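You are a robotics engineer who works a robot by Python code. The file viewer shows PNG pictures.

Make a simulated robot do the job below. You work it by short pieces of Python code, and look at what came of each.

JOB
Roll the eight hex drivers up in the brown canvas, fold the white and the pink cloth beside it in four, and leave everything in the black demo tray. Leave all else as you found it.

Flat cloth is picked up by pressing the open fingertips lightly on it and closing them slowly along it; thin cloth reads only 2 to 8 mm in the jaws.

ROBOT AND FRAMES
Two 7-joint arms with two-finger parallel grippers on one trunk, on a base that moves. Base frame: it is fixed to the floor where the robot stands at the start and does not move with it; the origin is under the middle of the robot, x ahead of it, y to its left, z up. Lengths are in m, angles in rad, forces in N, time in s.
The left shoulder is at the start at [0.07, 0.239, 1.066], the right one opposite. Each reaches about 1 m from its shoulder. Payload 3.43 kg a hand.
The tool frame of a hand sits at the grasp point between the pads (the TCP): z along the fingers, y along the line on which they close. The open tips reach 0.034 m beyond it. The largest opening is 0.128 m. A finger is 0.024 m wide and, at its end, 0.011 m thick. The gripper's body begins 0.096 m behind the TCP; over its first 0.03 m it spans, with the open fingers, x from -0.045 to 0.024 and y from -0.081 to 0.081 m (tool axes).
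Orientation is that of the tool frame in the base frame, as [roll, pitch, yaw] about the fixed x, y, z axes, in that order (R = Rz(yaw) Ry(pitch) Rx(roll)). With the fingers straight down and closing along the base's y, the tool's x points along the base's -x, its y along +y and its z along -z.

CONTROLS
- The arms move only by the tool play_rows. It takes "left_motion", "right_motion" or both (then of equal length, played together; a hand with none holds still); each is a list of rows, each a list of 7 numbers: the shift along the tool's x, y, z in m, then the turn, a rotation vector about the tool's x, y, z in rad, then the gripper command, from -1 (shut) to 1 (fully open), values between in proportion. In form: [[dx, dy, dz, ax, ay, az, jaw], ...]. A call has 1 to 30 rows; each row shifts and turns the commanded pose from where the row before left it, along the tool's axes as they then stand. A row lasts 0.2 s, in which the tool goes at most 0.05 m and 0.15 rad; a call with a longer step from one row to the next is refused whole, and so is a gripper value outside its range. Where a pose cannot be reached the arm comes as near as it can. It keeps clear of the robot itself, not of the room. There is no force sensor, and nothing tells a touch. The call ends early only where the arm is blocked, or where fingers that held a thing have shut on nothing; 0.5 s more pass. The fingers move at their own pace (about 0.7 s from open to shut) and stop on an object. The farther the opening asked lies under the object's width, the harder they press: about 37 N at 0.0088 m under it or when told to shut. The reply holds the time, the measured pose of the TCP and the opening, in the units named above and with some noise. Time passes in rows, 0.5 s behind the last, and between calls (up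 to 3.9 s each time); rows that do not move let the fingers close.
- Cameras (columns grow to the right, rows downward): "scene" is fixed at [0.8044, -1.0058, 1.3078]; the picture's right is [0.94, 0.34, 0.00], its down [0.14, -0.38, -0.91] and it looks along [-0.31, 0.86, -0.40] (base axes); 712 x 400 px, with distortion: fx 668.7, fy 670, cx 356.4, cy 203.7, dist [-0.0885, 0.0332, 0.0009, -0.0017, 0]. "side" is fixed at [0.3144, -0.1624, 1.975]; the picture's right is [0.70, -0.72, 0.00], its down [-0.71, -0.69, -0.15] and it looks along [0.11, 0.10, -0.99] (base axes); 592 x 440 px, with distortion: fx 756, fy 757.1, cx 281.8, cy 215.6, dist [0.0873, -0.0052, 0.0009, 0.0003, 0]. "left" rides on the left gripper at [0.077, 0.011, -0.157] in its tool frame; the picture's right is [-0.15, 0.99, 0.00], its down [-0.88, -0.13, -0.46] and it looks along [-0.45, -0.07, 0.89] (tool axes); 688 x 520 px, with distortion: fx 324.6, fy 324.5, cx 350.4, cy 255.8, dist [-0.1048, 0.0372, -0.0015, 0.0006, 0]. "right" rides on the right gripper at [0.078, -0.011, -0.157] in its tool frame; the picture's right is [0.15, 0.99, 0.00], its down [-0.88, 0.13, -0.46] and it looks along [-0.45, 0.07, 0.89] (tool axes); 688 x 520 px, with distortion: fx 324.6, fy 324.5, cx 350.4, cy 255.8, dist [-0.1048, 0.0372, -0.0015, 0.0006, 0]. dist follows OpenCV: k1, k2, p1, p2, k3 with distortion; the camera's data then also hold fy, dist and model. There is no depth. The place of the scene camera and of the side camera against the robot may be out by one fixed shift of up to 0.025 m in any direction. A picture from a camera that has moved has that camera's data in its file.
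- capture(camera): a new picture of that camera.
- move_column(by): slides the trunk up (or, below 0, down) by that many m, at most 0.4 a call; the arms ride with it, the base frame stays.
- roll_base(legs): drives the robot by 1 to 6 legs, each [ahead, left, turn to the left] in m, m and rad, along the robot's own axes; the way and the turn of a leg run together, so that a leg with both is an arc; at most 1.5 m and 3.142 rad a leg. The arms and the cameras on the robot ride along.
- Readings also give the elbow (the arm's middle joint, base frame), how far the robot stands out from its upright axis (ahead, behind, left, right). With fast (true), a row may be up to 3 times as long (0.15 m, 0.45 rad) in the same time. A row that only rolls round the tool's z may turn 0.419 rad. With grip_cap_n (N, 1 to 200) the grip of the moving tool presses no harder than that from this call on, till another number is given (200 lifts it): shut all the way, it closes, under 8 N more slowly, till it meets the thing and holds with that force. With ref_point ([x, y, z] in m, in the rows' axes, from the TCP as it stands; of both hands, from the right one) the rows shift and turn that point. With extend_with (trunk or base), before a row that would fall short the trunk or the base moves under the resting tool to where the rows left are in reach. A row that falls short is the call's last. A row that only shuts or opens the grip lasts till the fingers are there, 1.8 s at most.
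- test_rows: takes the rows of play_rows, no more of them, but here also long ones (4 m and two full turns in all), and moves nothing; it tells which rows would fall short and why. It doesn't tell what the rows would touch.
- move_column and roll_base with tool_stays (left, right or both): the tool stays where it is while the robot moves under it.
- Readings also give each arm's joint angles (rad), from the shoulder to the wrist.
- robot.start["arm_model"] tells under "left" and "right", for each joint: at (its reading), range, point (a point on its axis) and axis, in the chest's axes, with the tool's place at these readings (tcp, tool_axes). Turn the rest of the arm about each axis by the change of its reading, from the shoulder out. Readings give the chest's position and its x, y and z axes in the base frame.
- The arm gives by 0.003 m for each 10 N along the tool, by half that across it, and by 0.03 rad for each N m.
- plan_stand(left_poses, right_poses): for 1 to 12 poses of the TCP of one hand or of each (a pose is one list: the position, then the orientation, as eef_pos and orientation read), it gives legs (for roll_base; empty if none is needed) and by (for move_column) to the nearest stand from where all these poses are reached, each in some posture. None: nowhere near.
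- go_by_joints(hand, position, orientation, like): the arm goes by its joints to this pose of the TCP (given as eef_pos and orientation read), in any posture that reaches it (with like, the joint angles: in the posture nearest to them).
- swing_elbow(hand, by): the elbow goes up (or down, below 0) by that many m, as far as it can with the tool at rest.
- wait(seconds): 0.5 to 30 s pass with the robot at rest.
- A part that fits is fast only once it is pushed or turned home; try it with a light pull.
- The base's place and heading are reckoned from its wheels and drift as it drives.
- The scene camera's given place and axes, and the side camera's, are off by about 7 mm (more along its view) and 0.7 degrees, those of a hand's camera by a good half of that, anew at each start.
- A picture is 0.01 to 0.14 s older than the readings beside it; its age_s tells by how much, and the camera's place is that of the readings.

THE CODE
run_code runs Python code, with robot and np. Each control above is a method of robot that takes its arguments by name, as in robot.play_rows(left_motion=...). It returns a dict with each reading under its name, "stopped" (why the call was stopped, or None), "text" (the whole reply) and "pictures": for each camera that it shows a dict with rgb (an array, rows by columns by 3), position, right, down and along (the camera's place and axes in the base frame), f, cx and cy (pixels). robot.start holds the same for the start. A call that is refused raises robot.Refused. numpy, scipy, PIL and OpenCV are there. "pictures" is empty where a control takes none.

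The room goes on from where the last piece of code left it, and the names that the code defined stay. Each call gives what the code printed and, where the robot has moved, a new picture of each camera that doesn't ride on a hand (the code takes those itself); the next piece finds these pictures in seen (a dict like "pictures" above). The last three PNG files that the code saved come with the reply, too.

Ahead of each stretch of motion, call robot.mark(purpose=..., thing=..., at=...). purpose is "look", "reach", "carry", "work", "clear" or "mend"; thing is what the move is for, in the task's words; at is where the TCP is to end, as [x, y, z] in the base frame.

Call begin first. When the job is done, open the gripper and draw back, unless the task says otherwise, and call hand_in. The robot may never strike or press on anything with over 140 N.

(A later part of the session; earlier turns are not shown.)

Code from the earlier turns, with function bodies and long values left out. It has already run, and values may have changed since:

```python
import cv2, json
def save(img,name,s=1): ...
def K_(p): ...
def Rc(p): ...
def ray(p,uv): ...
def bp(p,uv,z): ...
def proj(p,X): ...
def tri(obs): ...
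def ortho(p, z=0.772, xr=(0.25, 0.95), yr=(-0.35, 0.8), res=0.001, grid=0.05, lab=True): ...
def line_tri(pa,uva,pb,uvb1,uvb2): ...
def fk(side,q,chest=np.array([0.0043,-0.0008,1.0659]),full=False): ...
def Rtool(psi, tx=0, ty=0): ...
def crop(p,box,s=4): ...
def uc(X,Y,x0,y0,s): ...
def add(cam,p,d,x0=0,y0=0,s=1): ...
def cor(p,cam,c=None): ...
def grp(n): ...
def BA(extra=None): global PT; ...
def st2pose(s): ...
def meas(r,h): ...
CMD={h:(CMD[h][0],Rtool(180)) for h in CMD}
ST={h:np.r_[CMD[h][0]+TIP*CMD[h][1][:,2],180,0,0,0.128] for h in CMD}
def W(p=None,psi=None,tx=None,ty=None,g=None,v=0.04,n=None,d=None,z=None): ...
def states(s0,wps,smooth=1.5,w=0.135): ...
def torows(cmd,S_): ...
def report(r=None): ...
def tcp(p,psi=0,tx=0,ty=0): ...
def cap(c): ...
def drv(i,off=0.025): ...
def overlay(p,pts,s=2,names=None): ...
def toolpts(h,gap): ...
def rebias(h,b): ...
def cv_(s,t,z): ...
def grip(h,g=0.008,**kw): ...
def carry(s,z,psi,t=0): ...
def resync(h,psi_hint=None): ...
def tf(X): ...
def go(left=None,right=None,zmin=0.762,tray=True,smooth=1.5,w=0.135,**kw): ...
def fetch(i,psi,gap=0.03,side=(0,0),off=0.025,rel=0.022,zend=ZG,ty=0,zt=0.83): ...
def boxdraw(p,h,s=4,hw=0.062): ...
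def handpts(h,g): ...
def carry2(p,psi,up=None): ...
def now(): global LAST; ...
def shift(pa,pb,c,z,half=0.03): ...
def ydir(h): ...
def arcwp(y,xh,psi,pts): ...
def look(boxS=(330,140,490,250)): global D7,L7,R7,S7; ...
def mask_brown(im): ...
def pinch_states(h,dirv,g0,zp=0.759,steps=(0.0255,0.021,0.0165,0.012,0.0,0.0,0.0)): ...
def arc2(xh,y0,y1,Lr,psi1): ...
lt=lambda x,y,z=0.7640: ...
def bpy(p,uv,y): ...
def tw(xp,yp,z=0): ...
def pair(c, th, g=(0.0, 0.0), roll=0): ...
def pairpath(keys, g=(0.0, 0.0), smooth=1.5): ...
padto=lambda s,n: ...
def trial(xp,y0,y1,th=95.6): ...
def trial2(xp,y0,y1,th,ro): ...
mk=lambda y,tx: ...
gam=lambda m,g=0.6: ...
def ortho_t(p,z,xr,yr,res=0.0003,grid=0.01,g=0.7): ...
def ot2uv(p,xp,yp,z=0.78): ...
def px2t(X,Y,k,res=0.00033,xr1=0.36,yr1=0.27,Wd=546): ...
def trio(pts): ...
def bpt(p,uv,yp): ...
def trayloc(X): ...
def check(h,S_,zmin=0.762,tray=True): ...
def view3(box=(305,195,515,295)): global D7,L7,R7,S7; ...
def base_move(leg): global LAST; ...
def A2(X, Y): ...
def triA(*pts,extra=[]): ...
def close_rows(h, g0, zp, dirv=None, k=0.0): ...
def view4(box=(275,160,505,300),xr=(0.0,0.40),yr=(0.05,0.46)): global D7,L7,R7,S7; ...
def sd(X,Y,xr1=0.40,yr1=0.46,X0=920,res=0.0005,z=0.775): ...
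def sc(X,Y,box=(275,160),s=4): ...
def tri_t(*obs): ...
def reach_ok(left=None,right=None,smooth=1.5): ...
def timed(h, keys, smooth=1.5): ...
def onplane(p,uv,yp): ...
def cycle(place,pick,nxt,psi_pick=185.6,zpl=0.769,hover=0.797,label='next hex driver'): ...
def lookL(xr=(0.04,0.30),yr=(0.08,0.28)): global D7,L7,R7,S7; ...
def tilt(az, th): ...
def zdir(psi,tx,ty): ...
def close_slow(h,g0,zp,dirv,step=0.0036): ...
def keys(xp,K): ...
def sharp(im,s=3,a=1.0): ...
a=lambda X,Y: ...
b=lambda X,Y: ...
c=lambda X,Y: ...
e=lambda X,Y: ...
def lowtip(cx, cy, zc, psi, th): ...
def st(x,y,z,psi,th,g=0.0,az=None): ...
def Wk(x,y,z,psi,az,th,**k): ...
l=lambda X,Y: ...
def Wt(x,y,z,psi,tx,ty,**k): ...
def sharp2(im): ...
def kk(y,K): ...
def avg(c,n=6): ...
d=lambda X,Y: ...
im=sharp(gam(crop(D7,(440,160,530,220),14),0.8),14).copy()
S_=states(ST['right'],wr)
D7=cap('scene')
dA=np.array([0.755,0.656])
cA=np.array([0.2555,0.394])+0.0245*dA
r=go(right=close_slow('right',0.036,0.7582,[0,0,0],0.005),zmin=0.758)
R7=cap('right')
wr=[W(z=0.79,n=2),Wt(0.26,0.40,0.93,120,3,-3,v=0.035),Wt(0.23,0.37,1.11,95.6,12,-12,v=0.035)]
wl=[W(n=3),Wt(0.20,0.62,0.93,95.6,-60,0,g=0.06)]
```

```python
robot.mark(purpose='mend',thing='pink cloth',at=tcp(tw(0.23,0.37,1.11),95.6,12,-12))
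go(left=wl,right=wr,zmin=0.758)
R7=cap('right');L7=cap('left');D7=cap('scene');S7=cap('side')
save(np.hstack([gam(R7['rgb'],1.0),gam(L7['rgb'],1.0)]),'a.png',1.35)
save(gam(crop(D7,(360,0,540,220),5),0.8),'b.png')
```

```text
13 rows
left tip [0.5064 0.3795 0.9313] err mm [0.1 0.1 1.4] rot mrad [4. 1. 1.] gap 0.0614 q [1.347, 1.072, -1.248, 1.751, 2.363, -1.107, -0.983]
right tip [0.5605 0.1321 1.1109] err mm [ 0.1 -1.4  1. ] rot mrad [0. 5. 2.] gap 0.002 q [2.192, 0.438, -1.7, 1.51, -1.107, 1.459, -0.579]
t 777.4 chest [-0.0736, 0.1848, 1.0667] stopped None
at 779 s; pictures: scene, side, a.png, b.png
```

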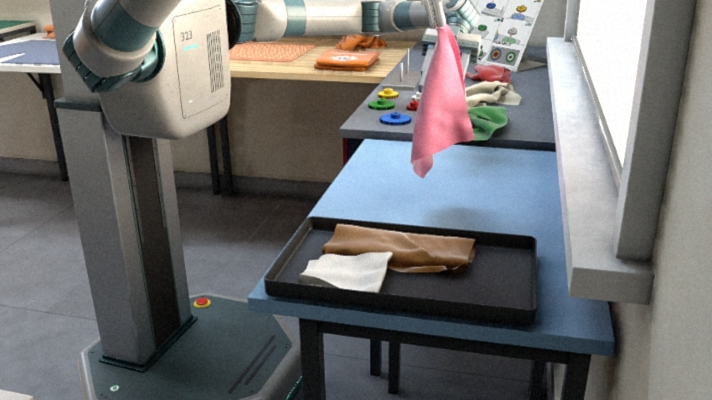

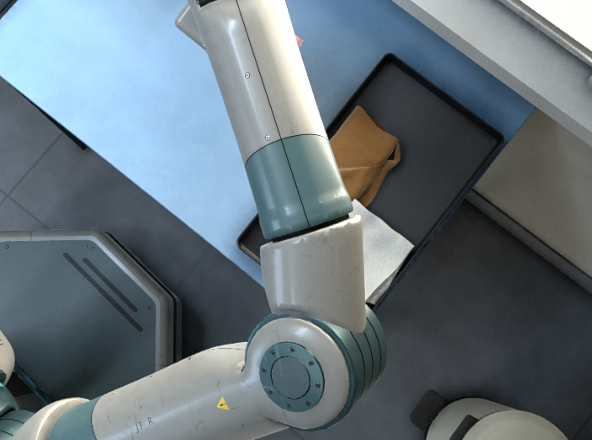

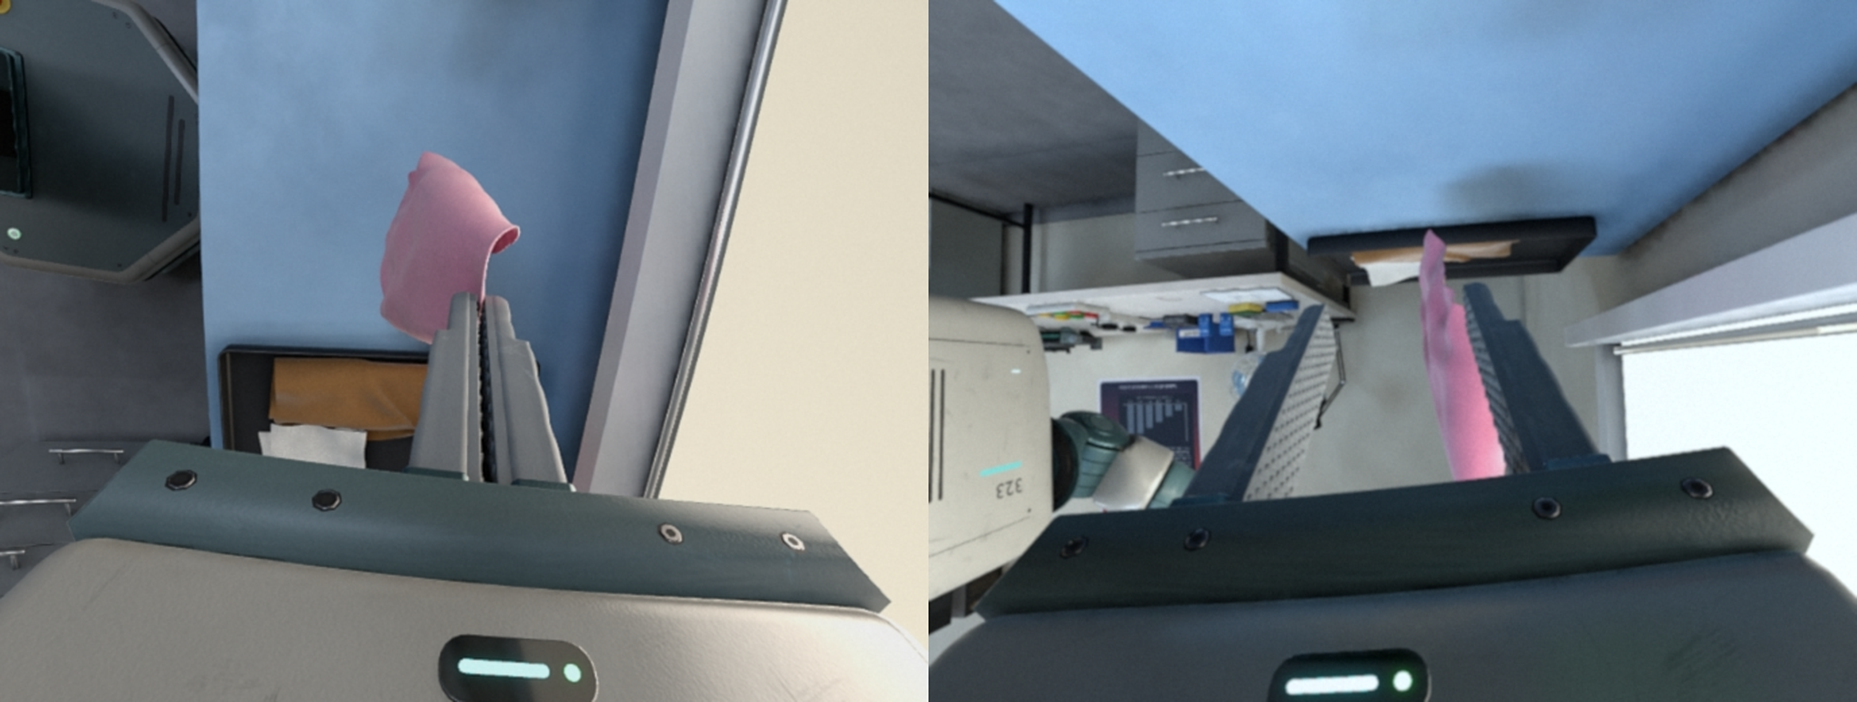

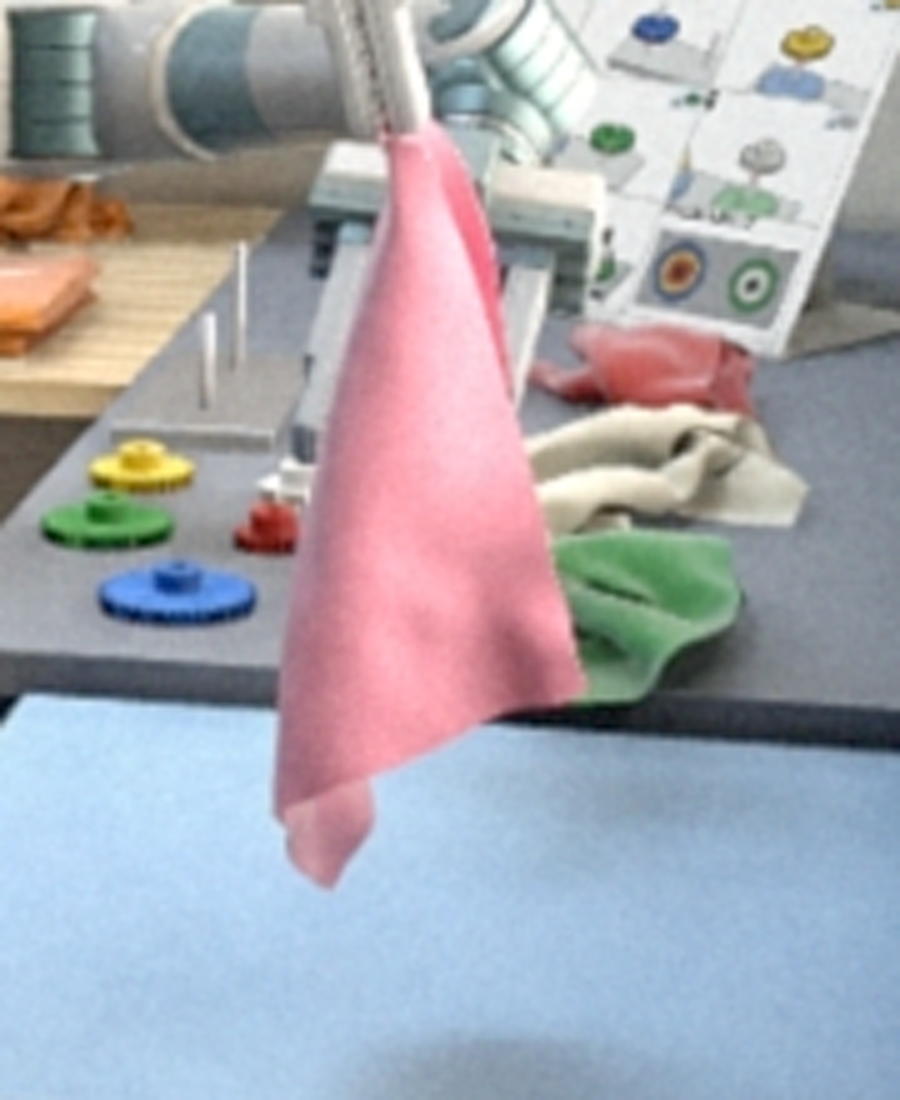

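```python
R7=avg('right');L7=avg('left');D7=avg('scene');S7=avg('side')
save(np.hstack([sharp(gam(crop(R7,(260,90,440,330),4),0.8),5),sharp(gam(crop(L7,(330,150,480,390),4),0.8),5)]),'a.png')
save(np.hstack([sharp(gam(crop(D7,(400,20,490,190),6),0.9),6),np.pad(sharp(crop(S7,(270,10,330,70),10),10),((0,420),(0,0),(0,0)))]),'b.png')
```

```text
at 781 s; pictures: a.png, b.png
```

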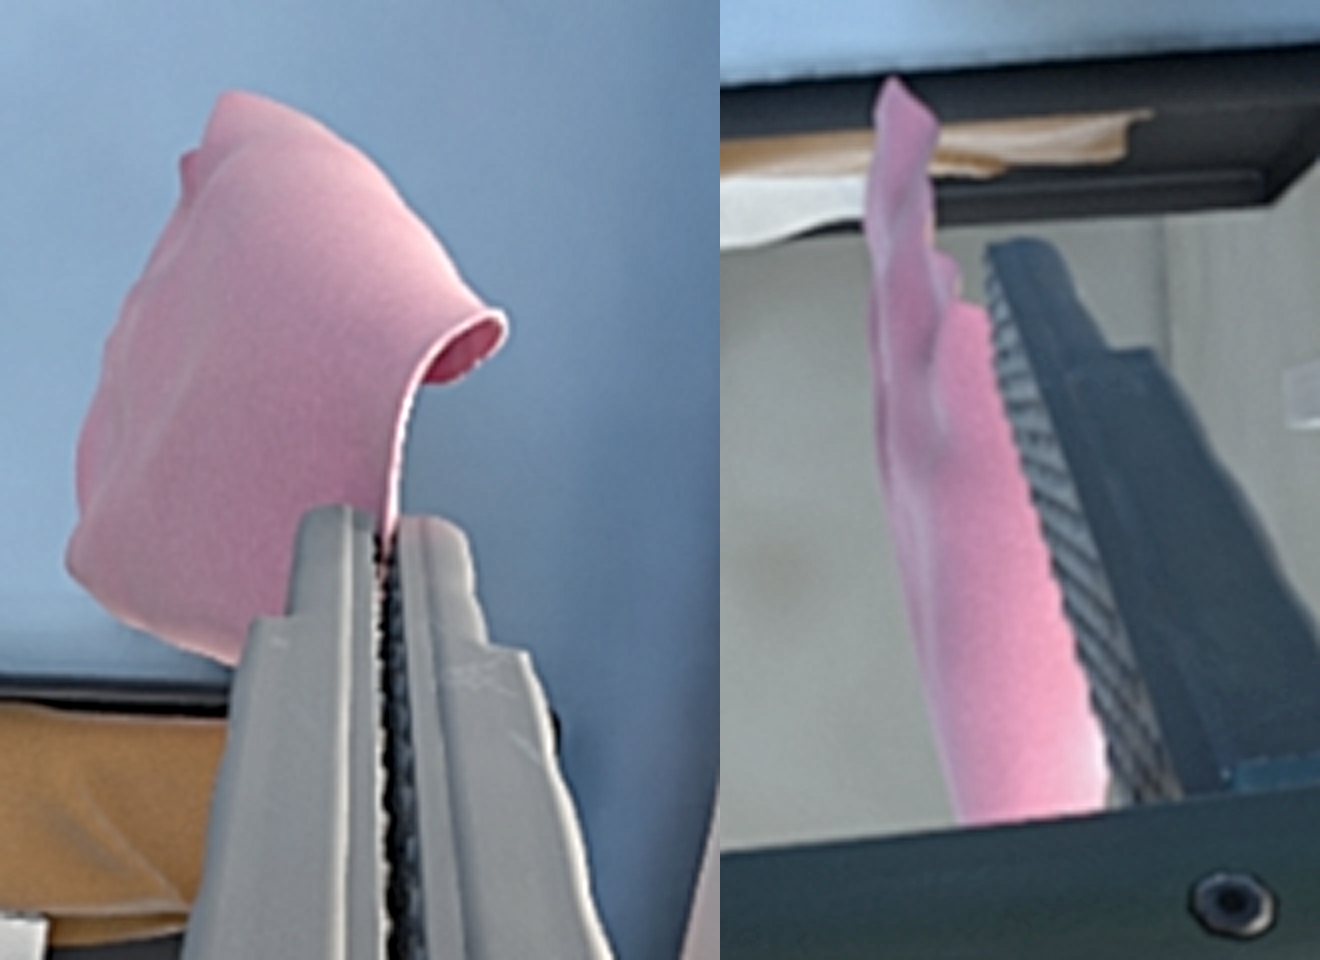

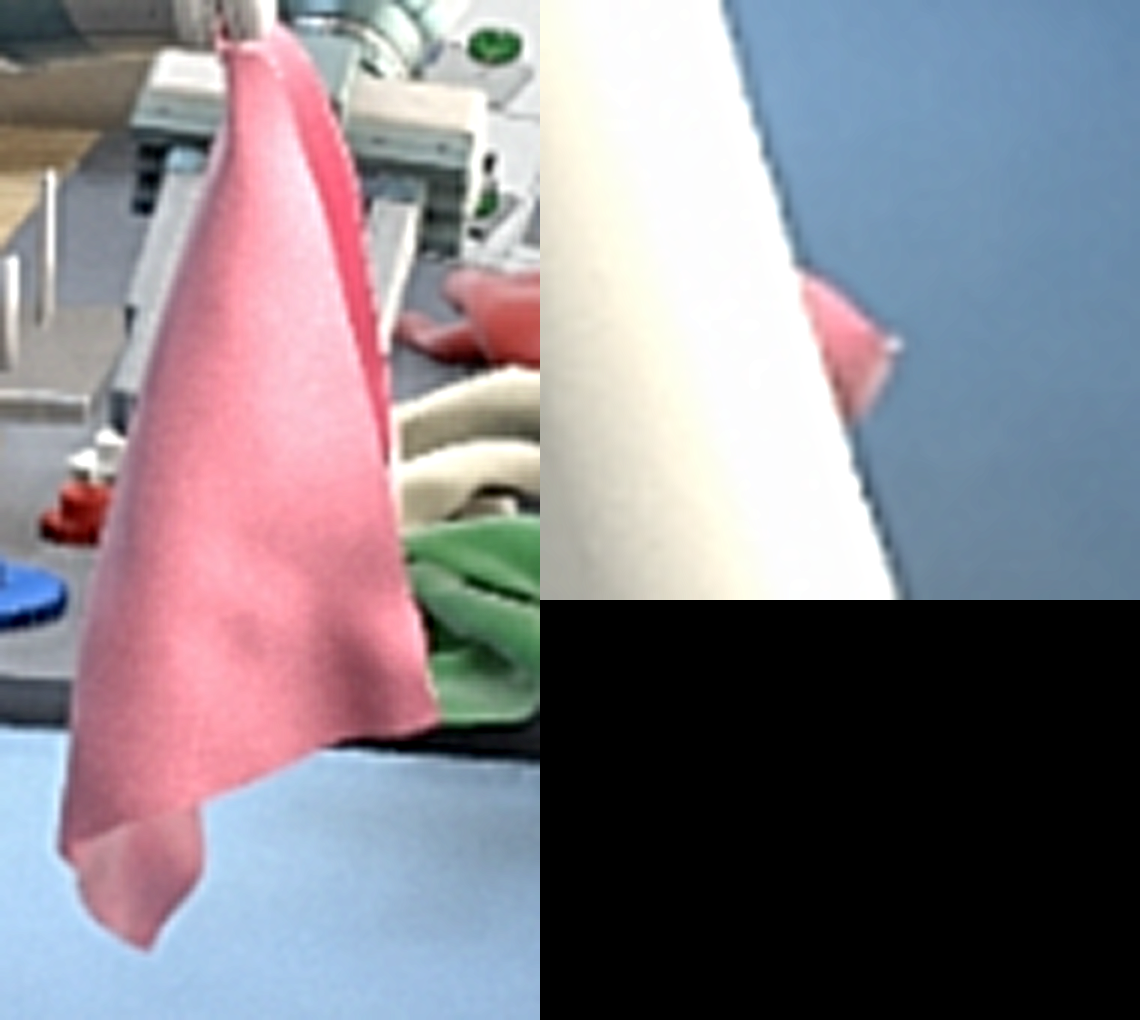

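```python
r=lambda X,Y:(R7,uc(X,Y,260,90,4)); l=lambda X,Y:(L7,uc(X-720,Y,330,150,4)); d=lambda X,Y:(D7,uc(X,Y,400,20,6)); s=lambda X,Y:(S7,uc(X-540,Y,270,10,10))
print('B',tri_t(d(440,722),s(903,342)))
print('bottom',tri_t(d(148,952),l(893,75)),tri_t(d(148,952),l(893,75),r(182,157)))
print('bend',tri_t(d(60,850),r(68,565)))
print('C fold',tri_t(r(230,92),l(945,255)),tri_t(r(230,92),l(945,330)))
print('B2',tri_t(d(340,740),s(855,420)))
```

```text
B (array([0.3014, 0.3235, 0.9232]), [(np.float64(0.2), np.float64(-0.1)), (np.float64(-0.1), np.float64(0.3))])
bottom (array([0.2083, 0.3966, 0.8151]), [(np.float64(0.2), np.float64(0.1)), (np.float64(-0.3), np.float64(0.1))]) (array([0.2125, 0.4416, 0.8155]), [(np.float64(5.5), np.float64(-8.1)), (np.float64(1.2), np.float64(-11.8)), (np.float64(-9.2), np.float64(7.4))])
bend (array([0.1918, 0.3165, 0.8776]), [(np.float64(0.4), np.float64(0.0)), (np.float64(-0.5), np.float64(0.0))])
C fold (array([0.2261, 0.4678, 0.8906]), [(np.float64(-2.3), np.float64(-0.4)), (np.float64(2.5), np.float64(0.2))]) (array([0.2243, 0.4651, 0.9107]), [(np.float64(-1.6), np.float64(-0.3)), (np.float64(1.6), np.float64(0.1))])
B2 (array([0.2806, 0.3202, 0.92  ]), [(np.float64(4.7), np.float64(-1.5)), (np.float64(-2.6), np.float64(5.6))])
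at 781 s; pictures: none, as the robot has not moved
```

```python
wr=[Wt(0.19,0.385,1.11,185.6,12,-4)]
wl=[Wt(0.235,0.55,0.945,95.6,-68,0,n=11)]
print(check('right',states(ST['right'],wr)),check('left',states(ST['left'],wl)))
ok=reach_ok(left=wl,right=wr); print(ok)
if ok:
    robot.mark(purpose='mend',thing='pink cloth',at=tcp(tw(0.235,0.55,0.945),95.6,-68,0))
    go(left=wl,right=wr)
R7=cap('right');L7=cap('left');D7=cap('scene');S7=cap('side')
save(np.hstack([gam(R7['rgb'],0.8),gam(L7['rgb'],0.8)]),'a.png',1.35)
save(gam(crop(D7,(340,0,520,220),5),0.8),'b.png')
```

```text
[] []
True
14 rows
left tip [0.548  0.3129 0.9459] err mm [ 0.1 -0.2  1.1] rot mrad [ 5.  3. -3.] gap 0.0614 q [1.311, 0.915, -1.216, 1.646, 2.419, -1.028, -1.016]
right tip [0.5191 0.1426 1.1111] err mm [-0.3 -1.8  1.1] rot mrad [-2.  0. -1.] gap 0.002 q [2.056, 0.421, -1.461, 1.51, -1.121, 1.665, -2.042]
t 784.8 chest [-0.0735, 0.1846, 1.0667] stopped None
at 786 s; pictures: scene, side, a.png, b.png
```

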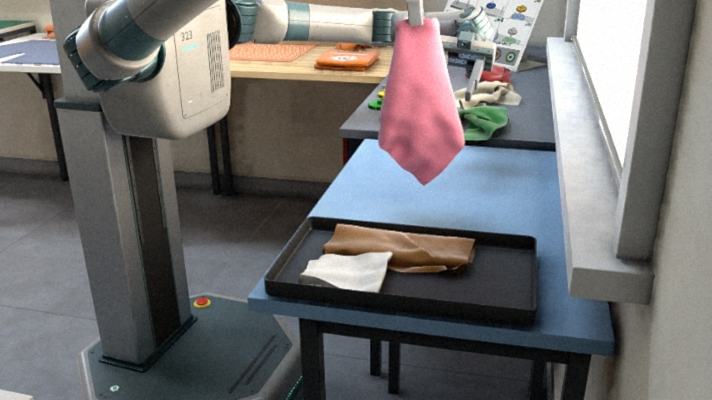

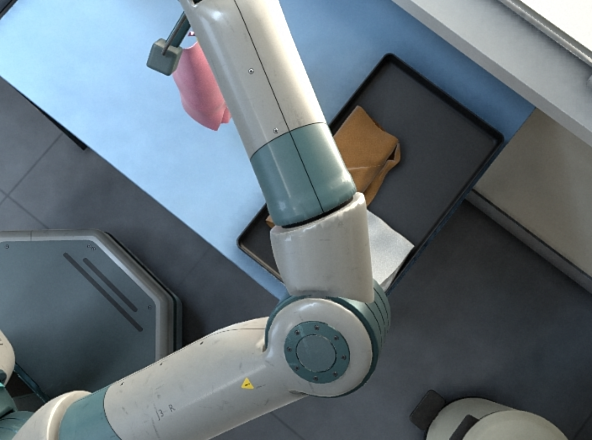

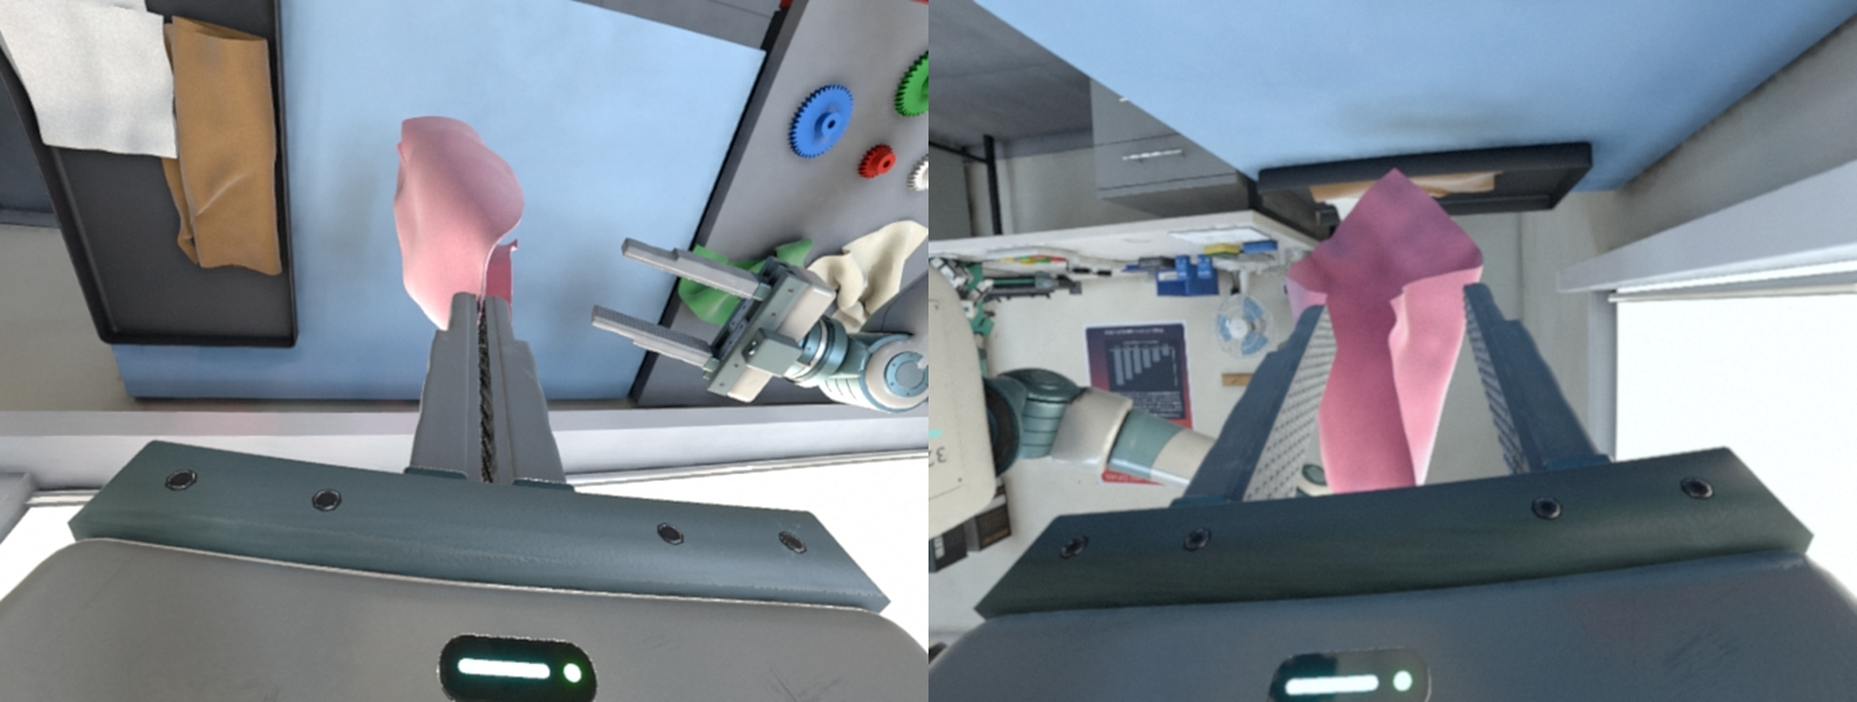

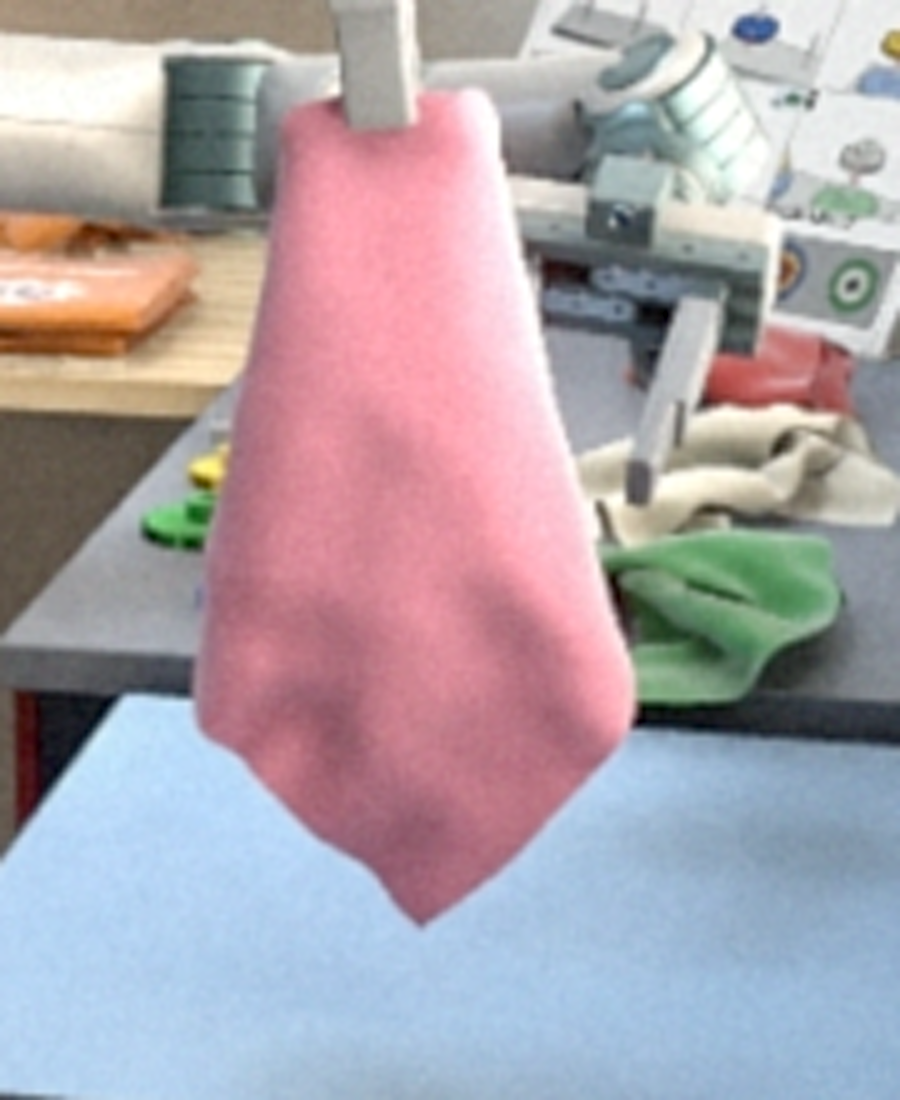

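```python
R7=avg('right');L7=avg('left');S7=avg('side')
save(np.hstack([sharp(gam(crop(R7,(330,130,420,260),7),0.8),7),sharp(gam(crop(L7,(250,160,430,290),7),0.7),7)]),'a.png')
save(sharp(crop(S7,(160,10,260,140),7),7),'b.png')
```

```text
at 786 s; pictures: a.png, b.png
```

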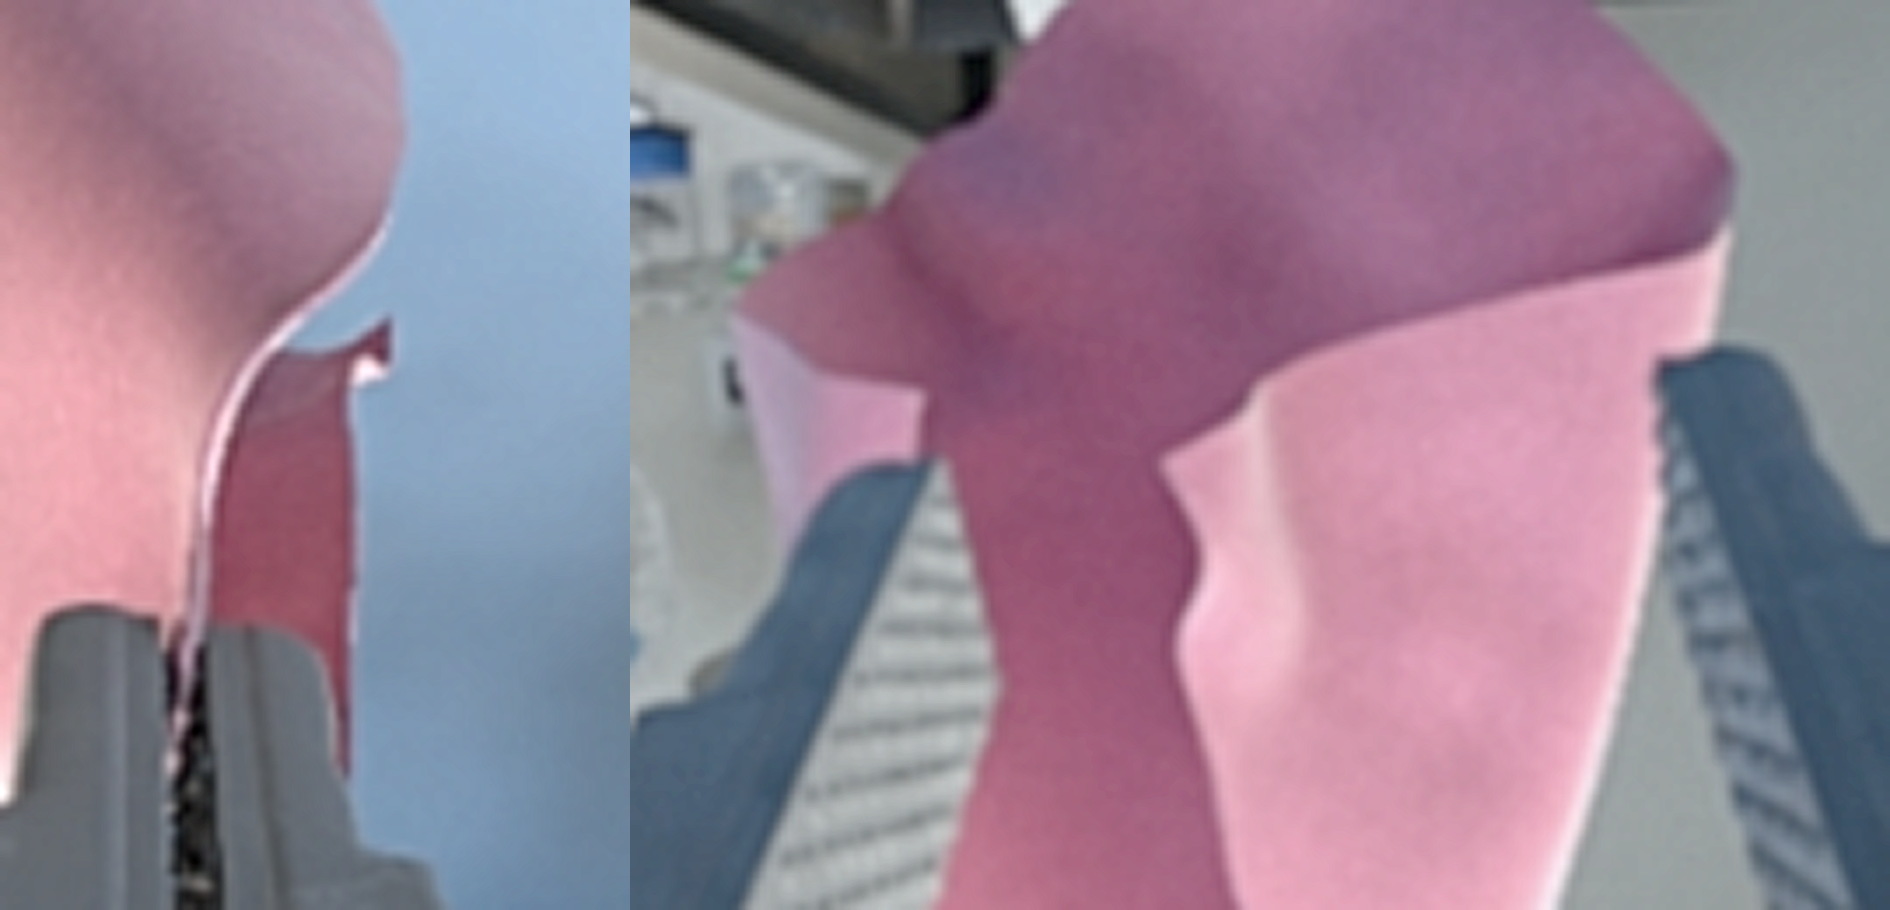

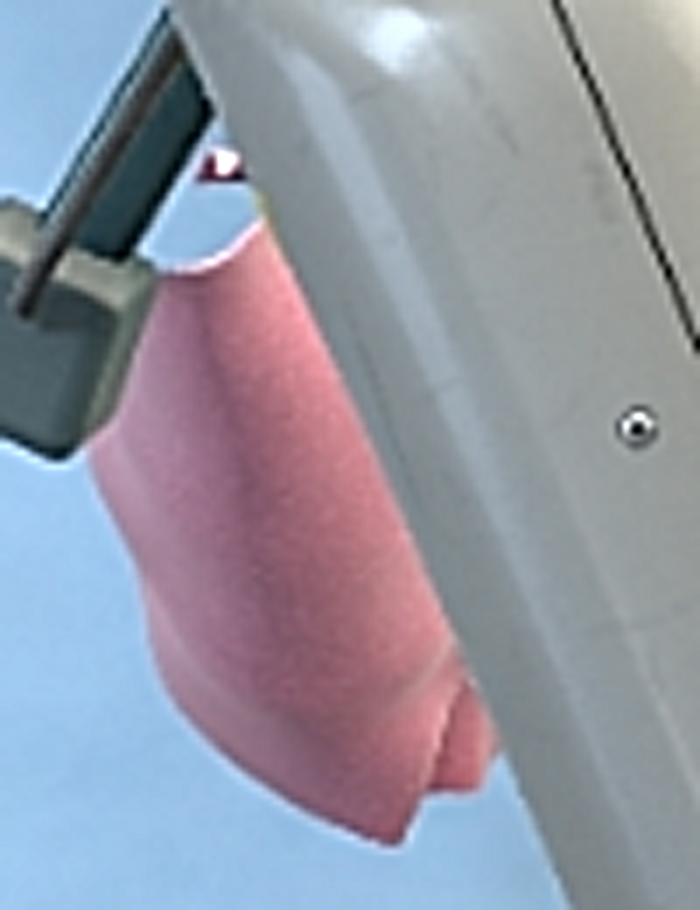

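```python
r=lambda X,Y:(R7,uc(X,Y,330,130,7)); l=lambda X,Y:(L7,uc(X-630,Y,250,160,7)); s=lambda X,Y:(S7,uc(X,Y,160,10,7))
print('tip',tri_t(r(390,318),l(1160,458)),tri_t(r(390,318),l(1160,458),s(197,182)))
print('edge up 1',tri_t(r(392,365),l(1200,560)))
print('edge up 2',tri_t(r(352,385),l(1178,650)))
print('edge up 3',tri_t(r(356,520),l(1235,900)))
print('low edge',tri_t(r(335,355),l(1255,385)),tri_t(r(280,350),l(1330,345)))
print('C',tri_t(r(405,130),l(925,388)), tri_t(s(90,450),l(925,388)))
print('bottom',tri_t(A2(1395,168),s(480,790)), 'bend',tri_t(A2(1482,262),(D7,uc(632,715,340,0,5))))
```

```text
tip (array([0.2024, 0.4593, 0.9368]), [(np.float64(0.0), np.float64(-0.1)), (np.float64(0.1), np.float64(0.0))]) (array([0.2024, 0.4591, 0.9368]), [(np.float64(-0.2), np.float64(-0.0)), (np.float64(0.2), np.float64(0.0)), (np.float64(-0.2), np.float64(0.0))])
edge up 1 (array([0.2062, 0.4565, 0.9503]), [(np.float64(-0.1), np.float64(0.3)), (np.float64(-0.3), np.float64(-0.1))])
edge up 2 (array([0.203 , 0.4461, 0.9635]), [(np.float64(0.5), np.float64(-1.9)), (np.float64(2.1), np.float64(0.5))])
edge up 3 (array([0.2088, 0.4378, 1.0004]), [(np.float64(0.6), np.float64(-3.0)), (np.float64(2.8), np.float64(0.9))])
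low edge (array([0.2136, 0.4543, 0.9274]), [(np.float64(-0.2), np.float64(0.7)), (np.float64(-0.9), np.float64(-0.2))]) (array([0.2194, 0.4463, 0.9211]), [(np.float64(-0.8), np.float64(3.6)), (np.float64(-4.5), np.float64(-1.1))])
C (array([0.1726, 0.4593, 0.9265]), [(np.float64(0.6), np.float64(-1.3)), (np.float64(1.7), np.float64(0.1))]) (array([0.1565, 0.4419, 0.9246]), [(np.float64(5.1), np.float64(-3.4)), (np.float64(-8.9), np.float64(-0.3))])
bottom (array([0.1869, 0.3611, 0.811 ]), [(np.float64(-20.4), np.float64(-2.2)), (np.float64(11.6), np.float64(-10.7))]) bend (array([0.2856, 0.3663, 0.903 ]), [(np.float64(0.6), np.float64(-0.0)), (np.float64(-0.4), np.float64(-0.0))])
at 786 s; pictures: none, as the robot has not moved
```

```python
azB=-56.4; tB=tilt(azB,70); RB=Rtool(azB+180,**tB); gB=tw(0.2157,0.4406,0.937)
wl=[W(p=gB-0.055*RB[:,2],psi=azB+180,g=0.03,**tB,n=4),W(p=gB,v=0.018)]
print(check('left',states(ST['left'],wl)),reach_ok(left=wl))
robot.mark(purpose='reach',thing='pink cloth',at=tcp(gB,azB+180,**tB))
go(left=wl)
R7=cap('right');L7=cap('left')
save(np.hstack([sharp(gam(crop(R7,(300,110,460,270),6),0.8),7),sharp(gam(crop(L7,(260,150,420,310),6),0.7),7)]),'a.png')
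```

```text
[] True
11 rows
left tip [0.5388 0.2017 0.9378] err mm [-0.7 -0.7  0.9] rot mrad [2. 3. 1.] gap 0.0314 q [1.342, 0.862, -1.388, 2.224, 0.808, -0.567, 0.693]
right tip [0.5196 0.143  1.1109] err mm [ 0.3 -1.5  0.9] rot mrad [ 0.  2. -1.] gap 0.002 q [2.056, 0.419, -1.463, 1.508, -1.119, 1.665, -2.042]
t 789.0 chest [-0.0734, 0.1842, 1.0675] stopped None
at 789 s; pictures: scene, side, a.png
```

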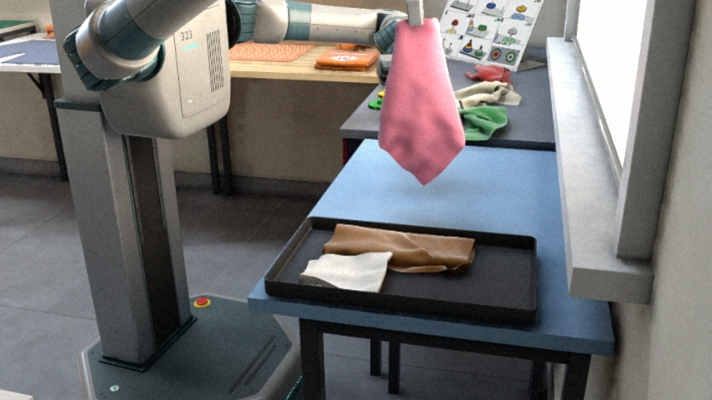

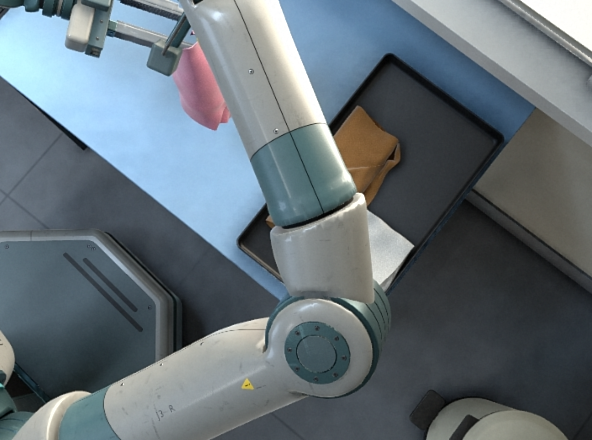

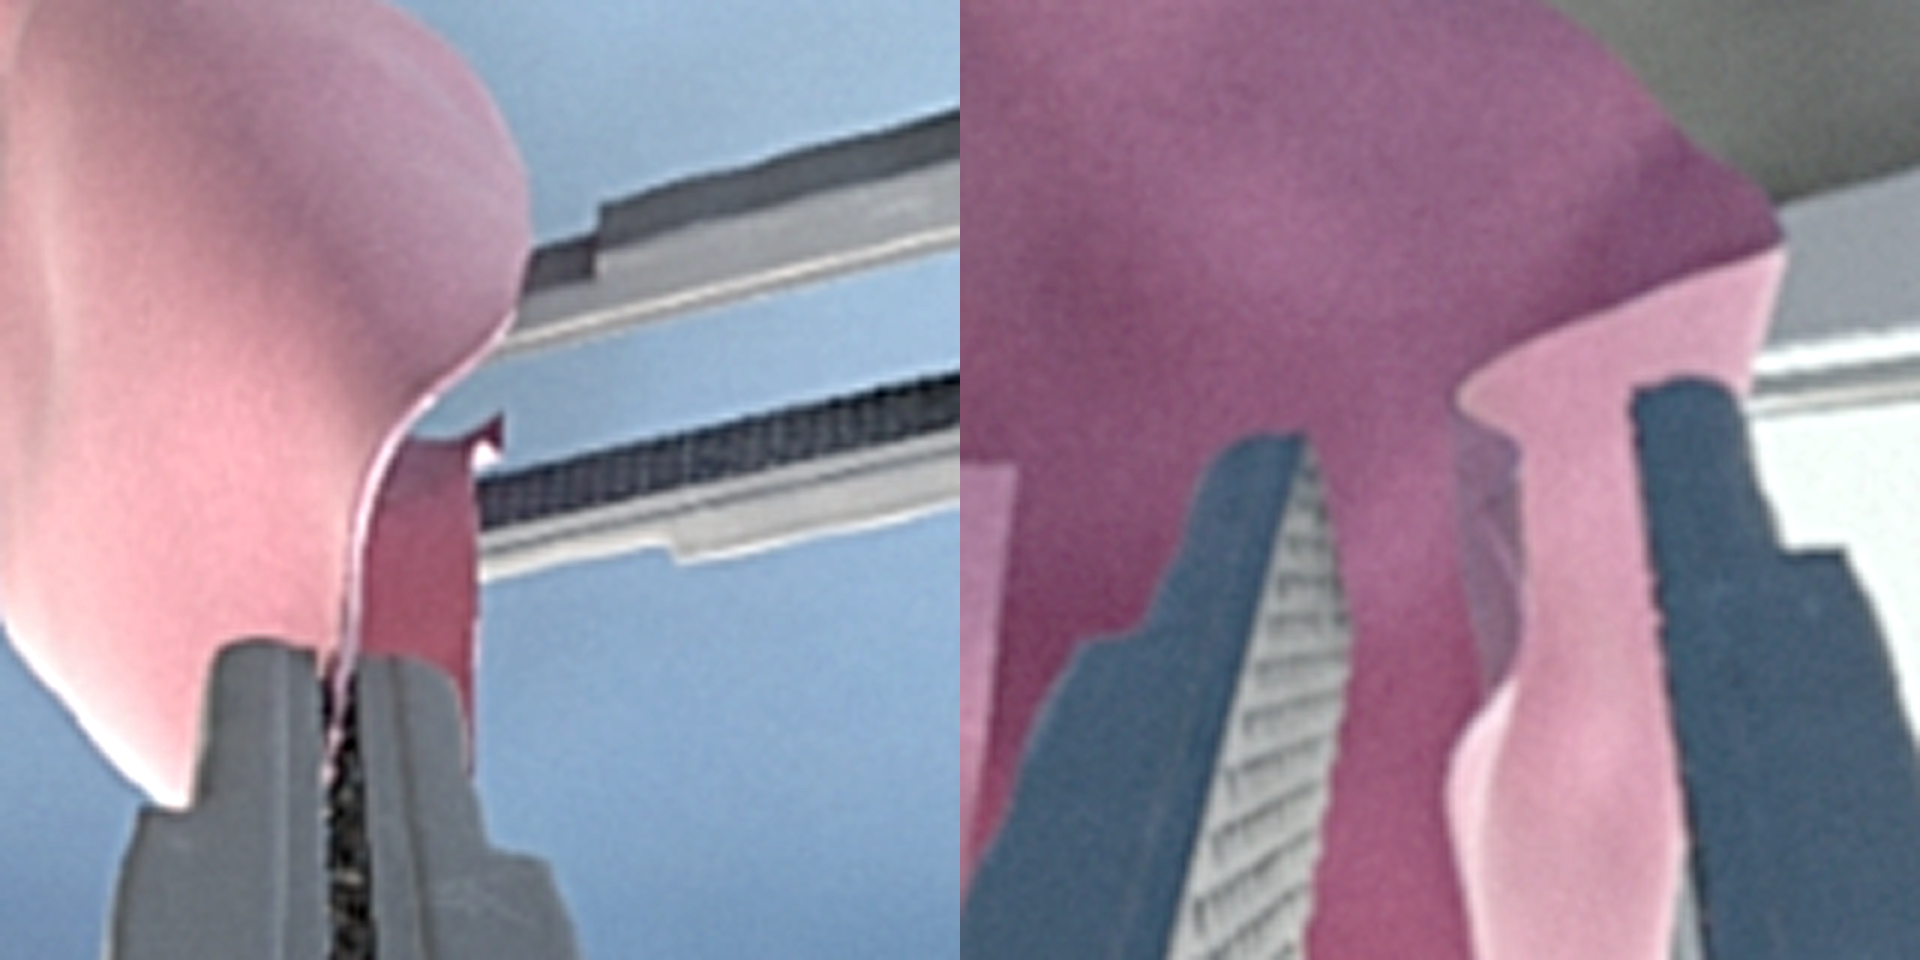

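```python
gp=grip('left',0.0)
kr=[(Wt(0.17,0.385,1.10,185.6,10,-6),3),(Wt(0.115,0.38,1.06,185.6,5,-16),6),(Wt(0.075,0.375,1.01,185.6,0,-25),9)]
kl=[(Wt(0.225,0.465,0.945,103,-58,-14),3),(Wt(0.245,0.46,0.985,65,-32,-4),6),(Wt(0.262,0.378,1.022,5.6,0,-5),9)]
SR=timed('right',kr); SL=timed('left',kl)
print(np.linalg.norm(SR[:,:3]-SL[:,:3],axis=1).round(3)); print(np.linalg.norm(np.array(torows(CMD['left'],SL))[:,3:6],axis=1).max())
print(check('right',SR),check('left',SL),reach_ok(left=SL,right=SR))
```

```text
gap 0.0017
[0.183 0.182 0.182 0.181 0.175 0.171 0.168 0.167 0.167 0.169 0.167 0.166 0.165 0.166 0.168 0.171 0.175 0.18  0.185 0.187]
0.1295929338940318
[] [] True
at 790 s; pictures: scene, side
```

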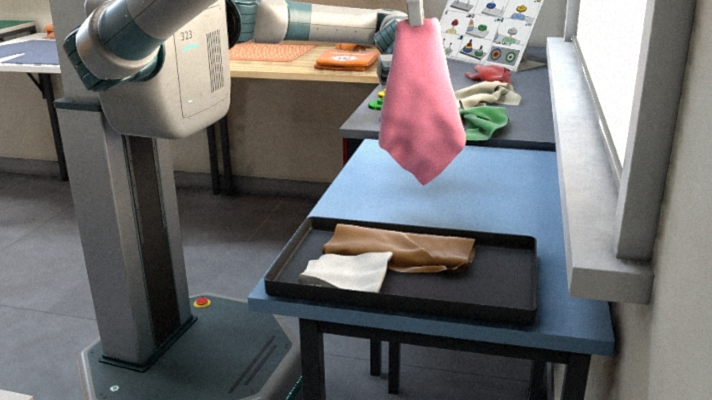

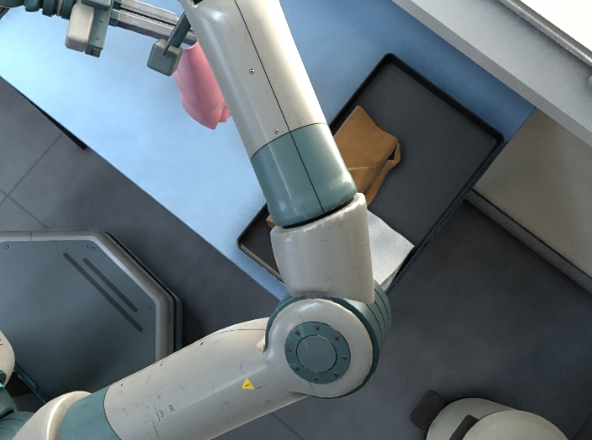

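```python
robot.mark(purpose='work',thing='pink cloth',at=tcp(SL[-1,:3],*SL[-1,3:6]))
go(left=SL,right=SR)
R7=cap('right');L7=cap('left');D7=cap('scene');S7=cap('side')
save(np.hstack([gam(R7['rgb'],0.8),gam(L7['rgb'],0.8)]),'a.png',1.35)
save(gam(crop(D7,(320,20,520,230),5),0.8),'b.png')
```

```text
20 rows
left tip [0.5917 0.1442 1.0223] err mm [ 0.1 -0.4  0.3] rot mrad [-0.  2.  5.] gap 0.0017 q [1.986, 0.073, -1.639, 1.164, 1.887, -1.658, -1.953]
right tip [0.4058 0.1218 1.0104] err mm [ 0.  -1.5  0.4] rot mrad [-0.  1.  1.] gap 0.002 q [2.143, 0.457, -1.569, 2.269, -1.44, 1.545, -1.422]
t 795.3 chest [-0.0734, 0.1831, 1.0666] stopped None
at 796 s; pictures: scene, side, a.png, b.png
```

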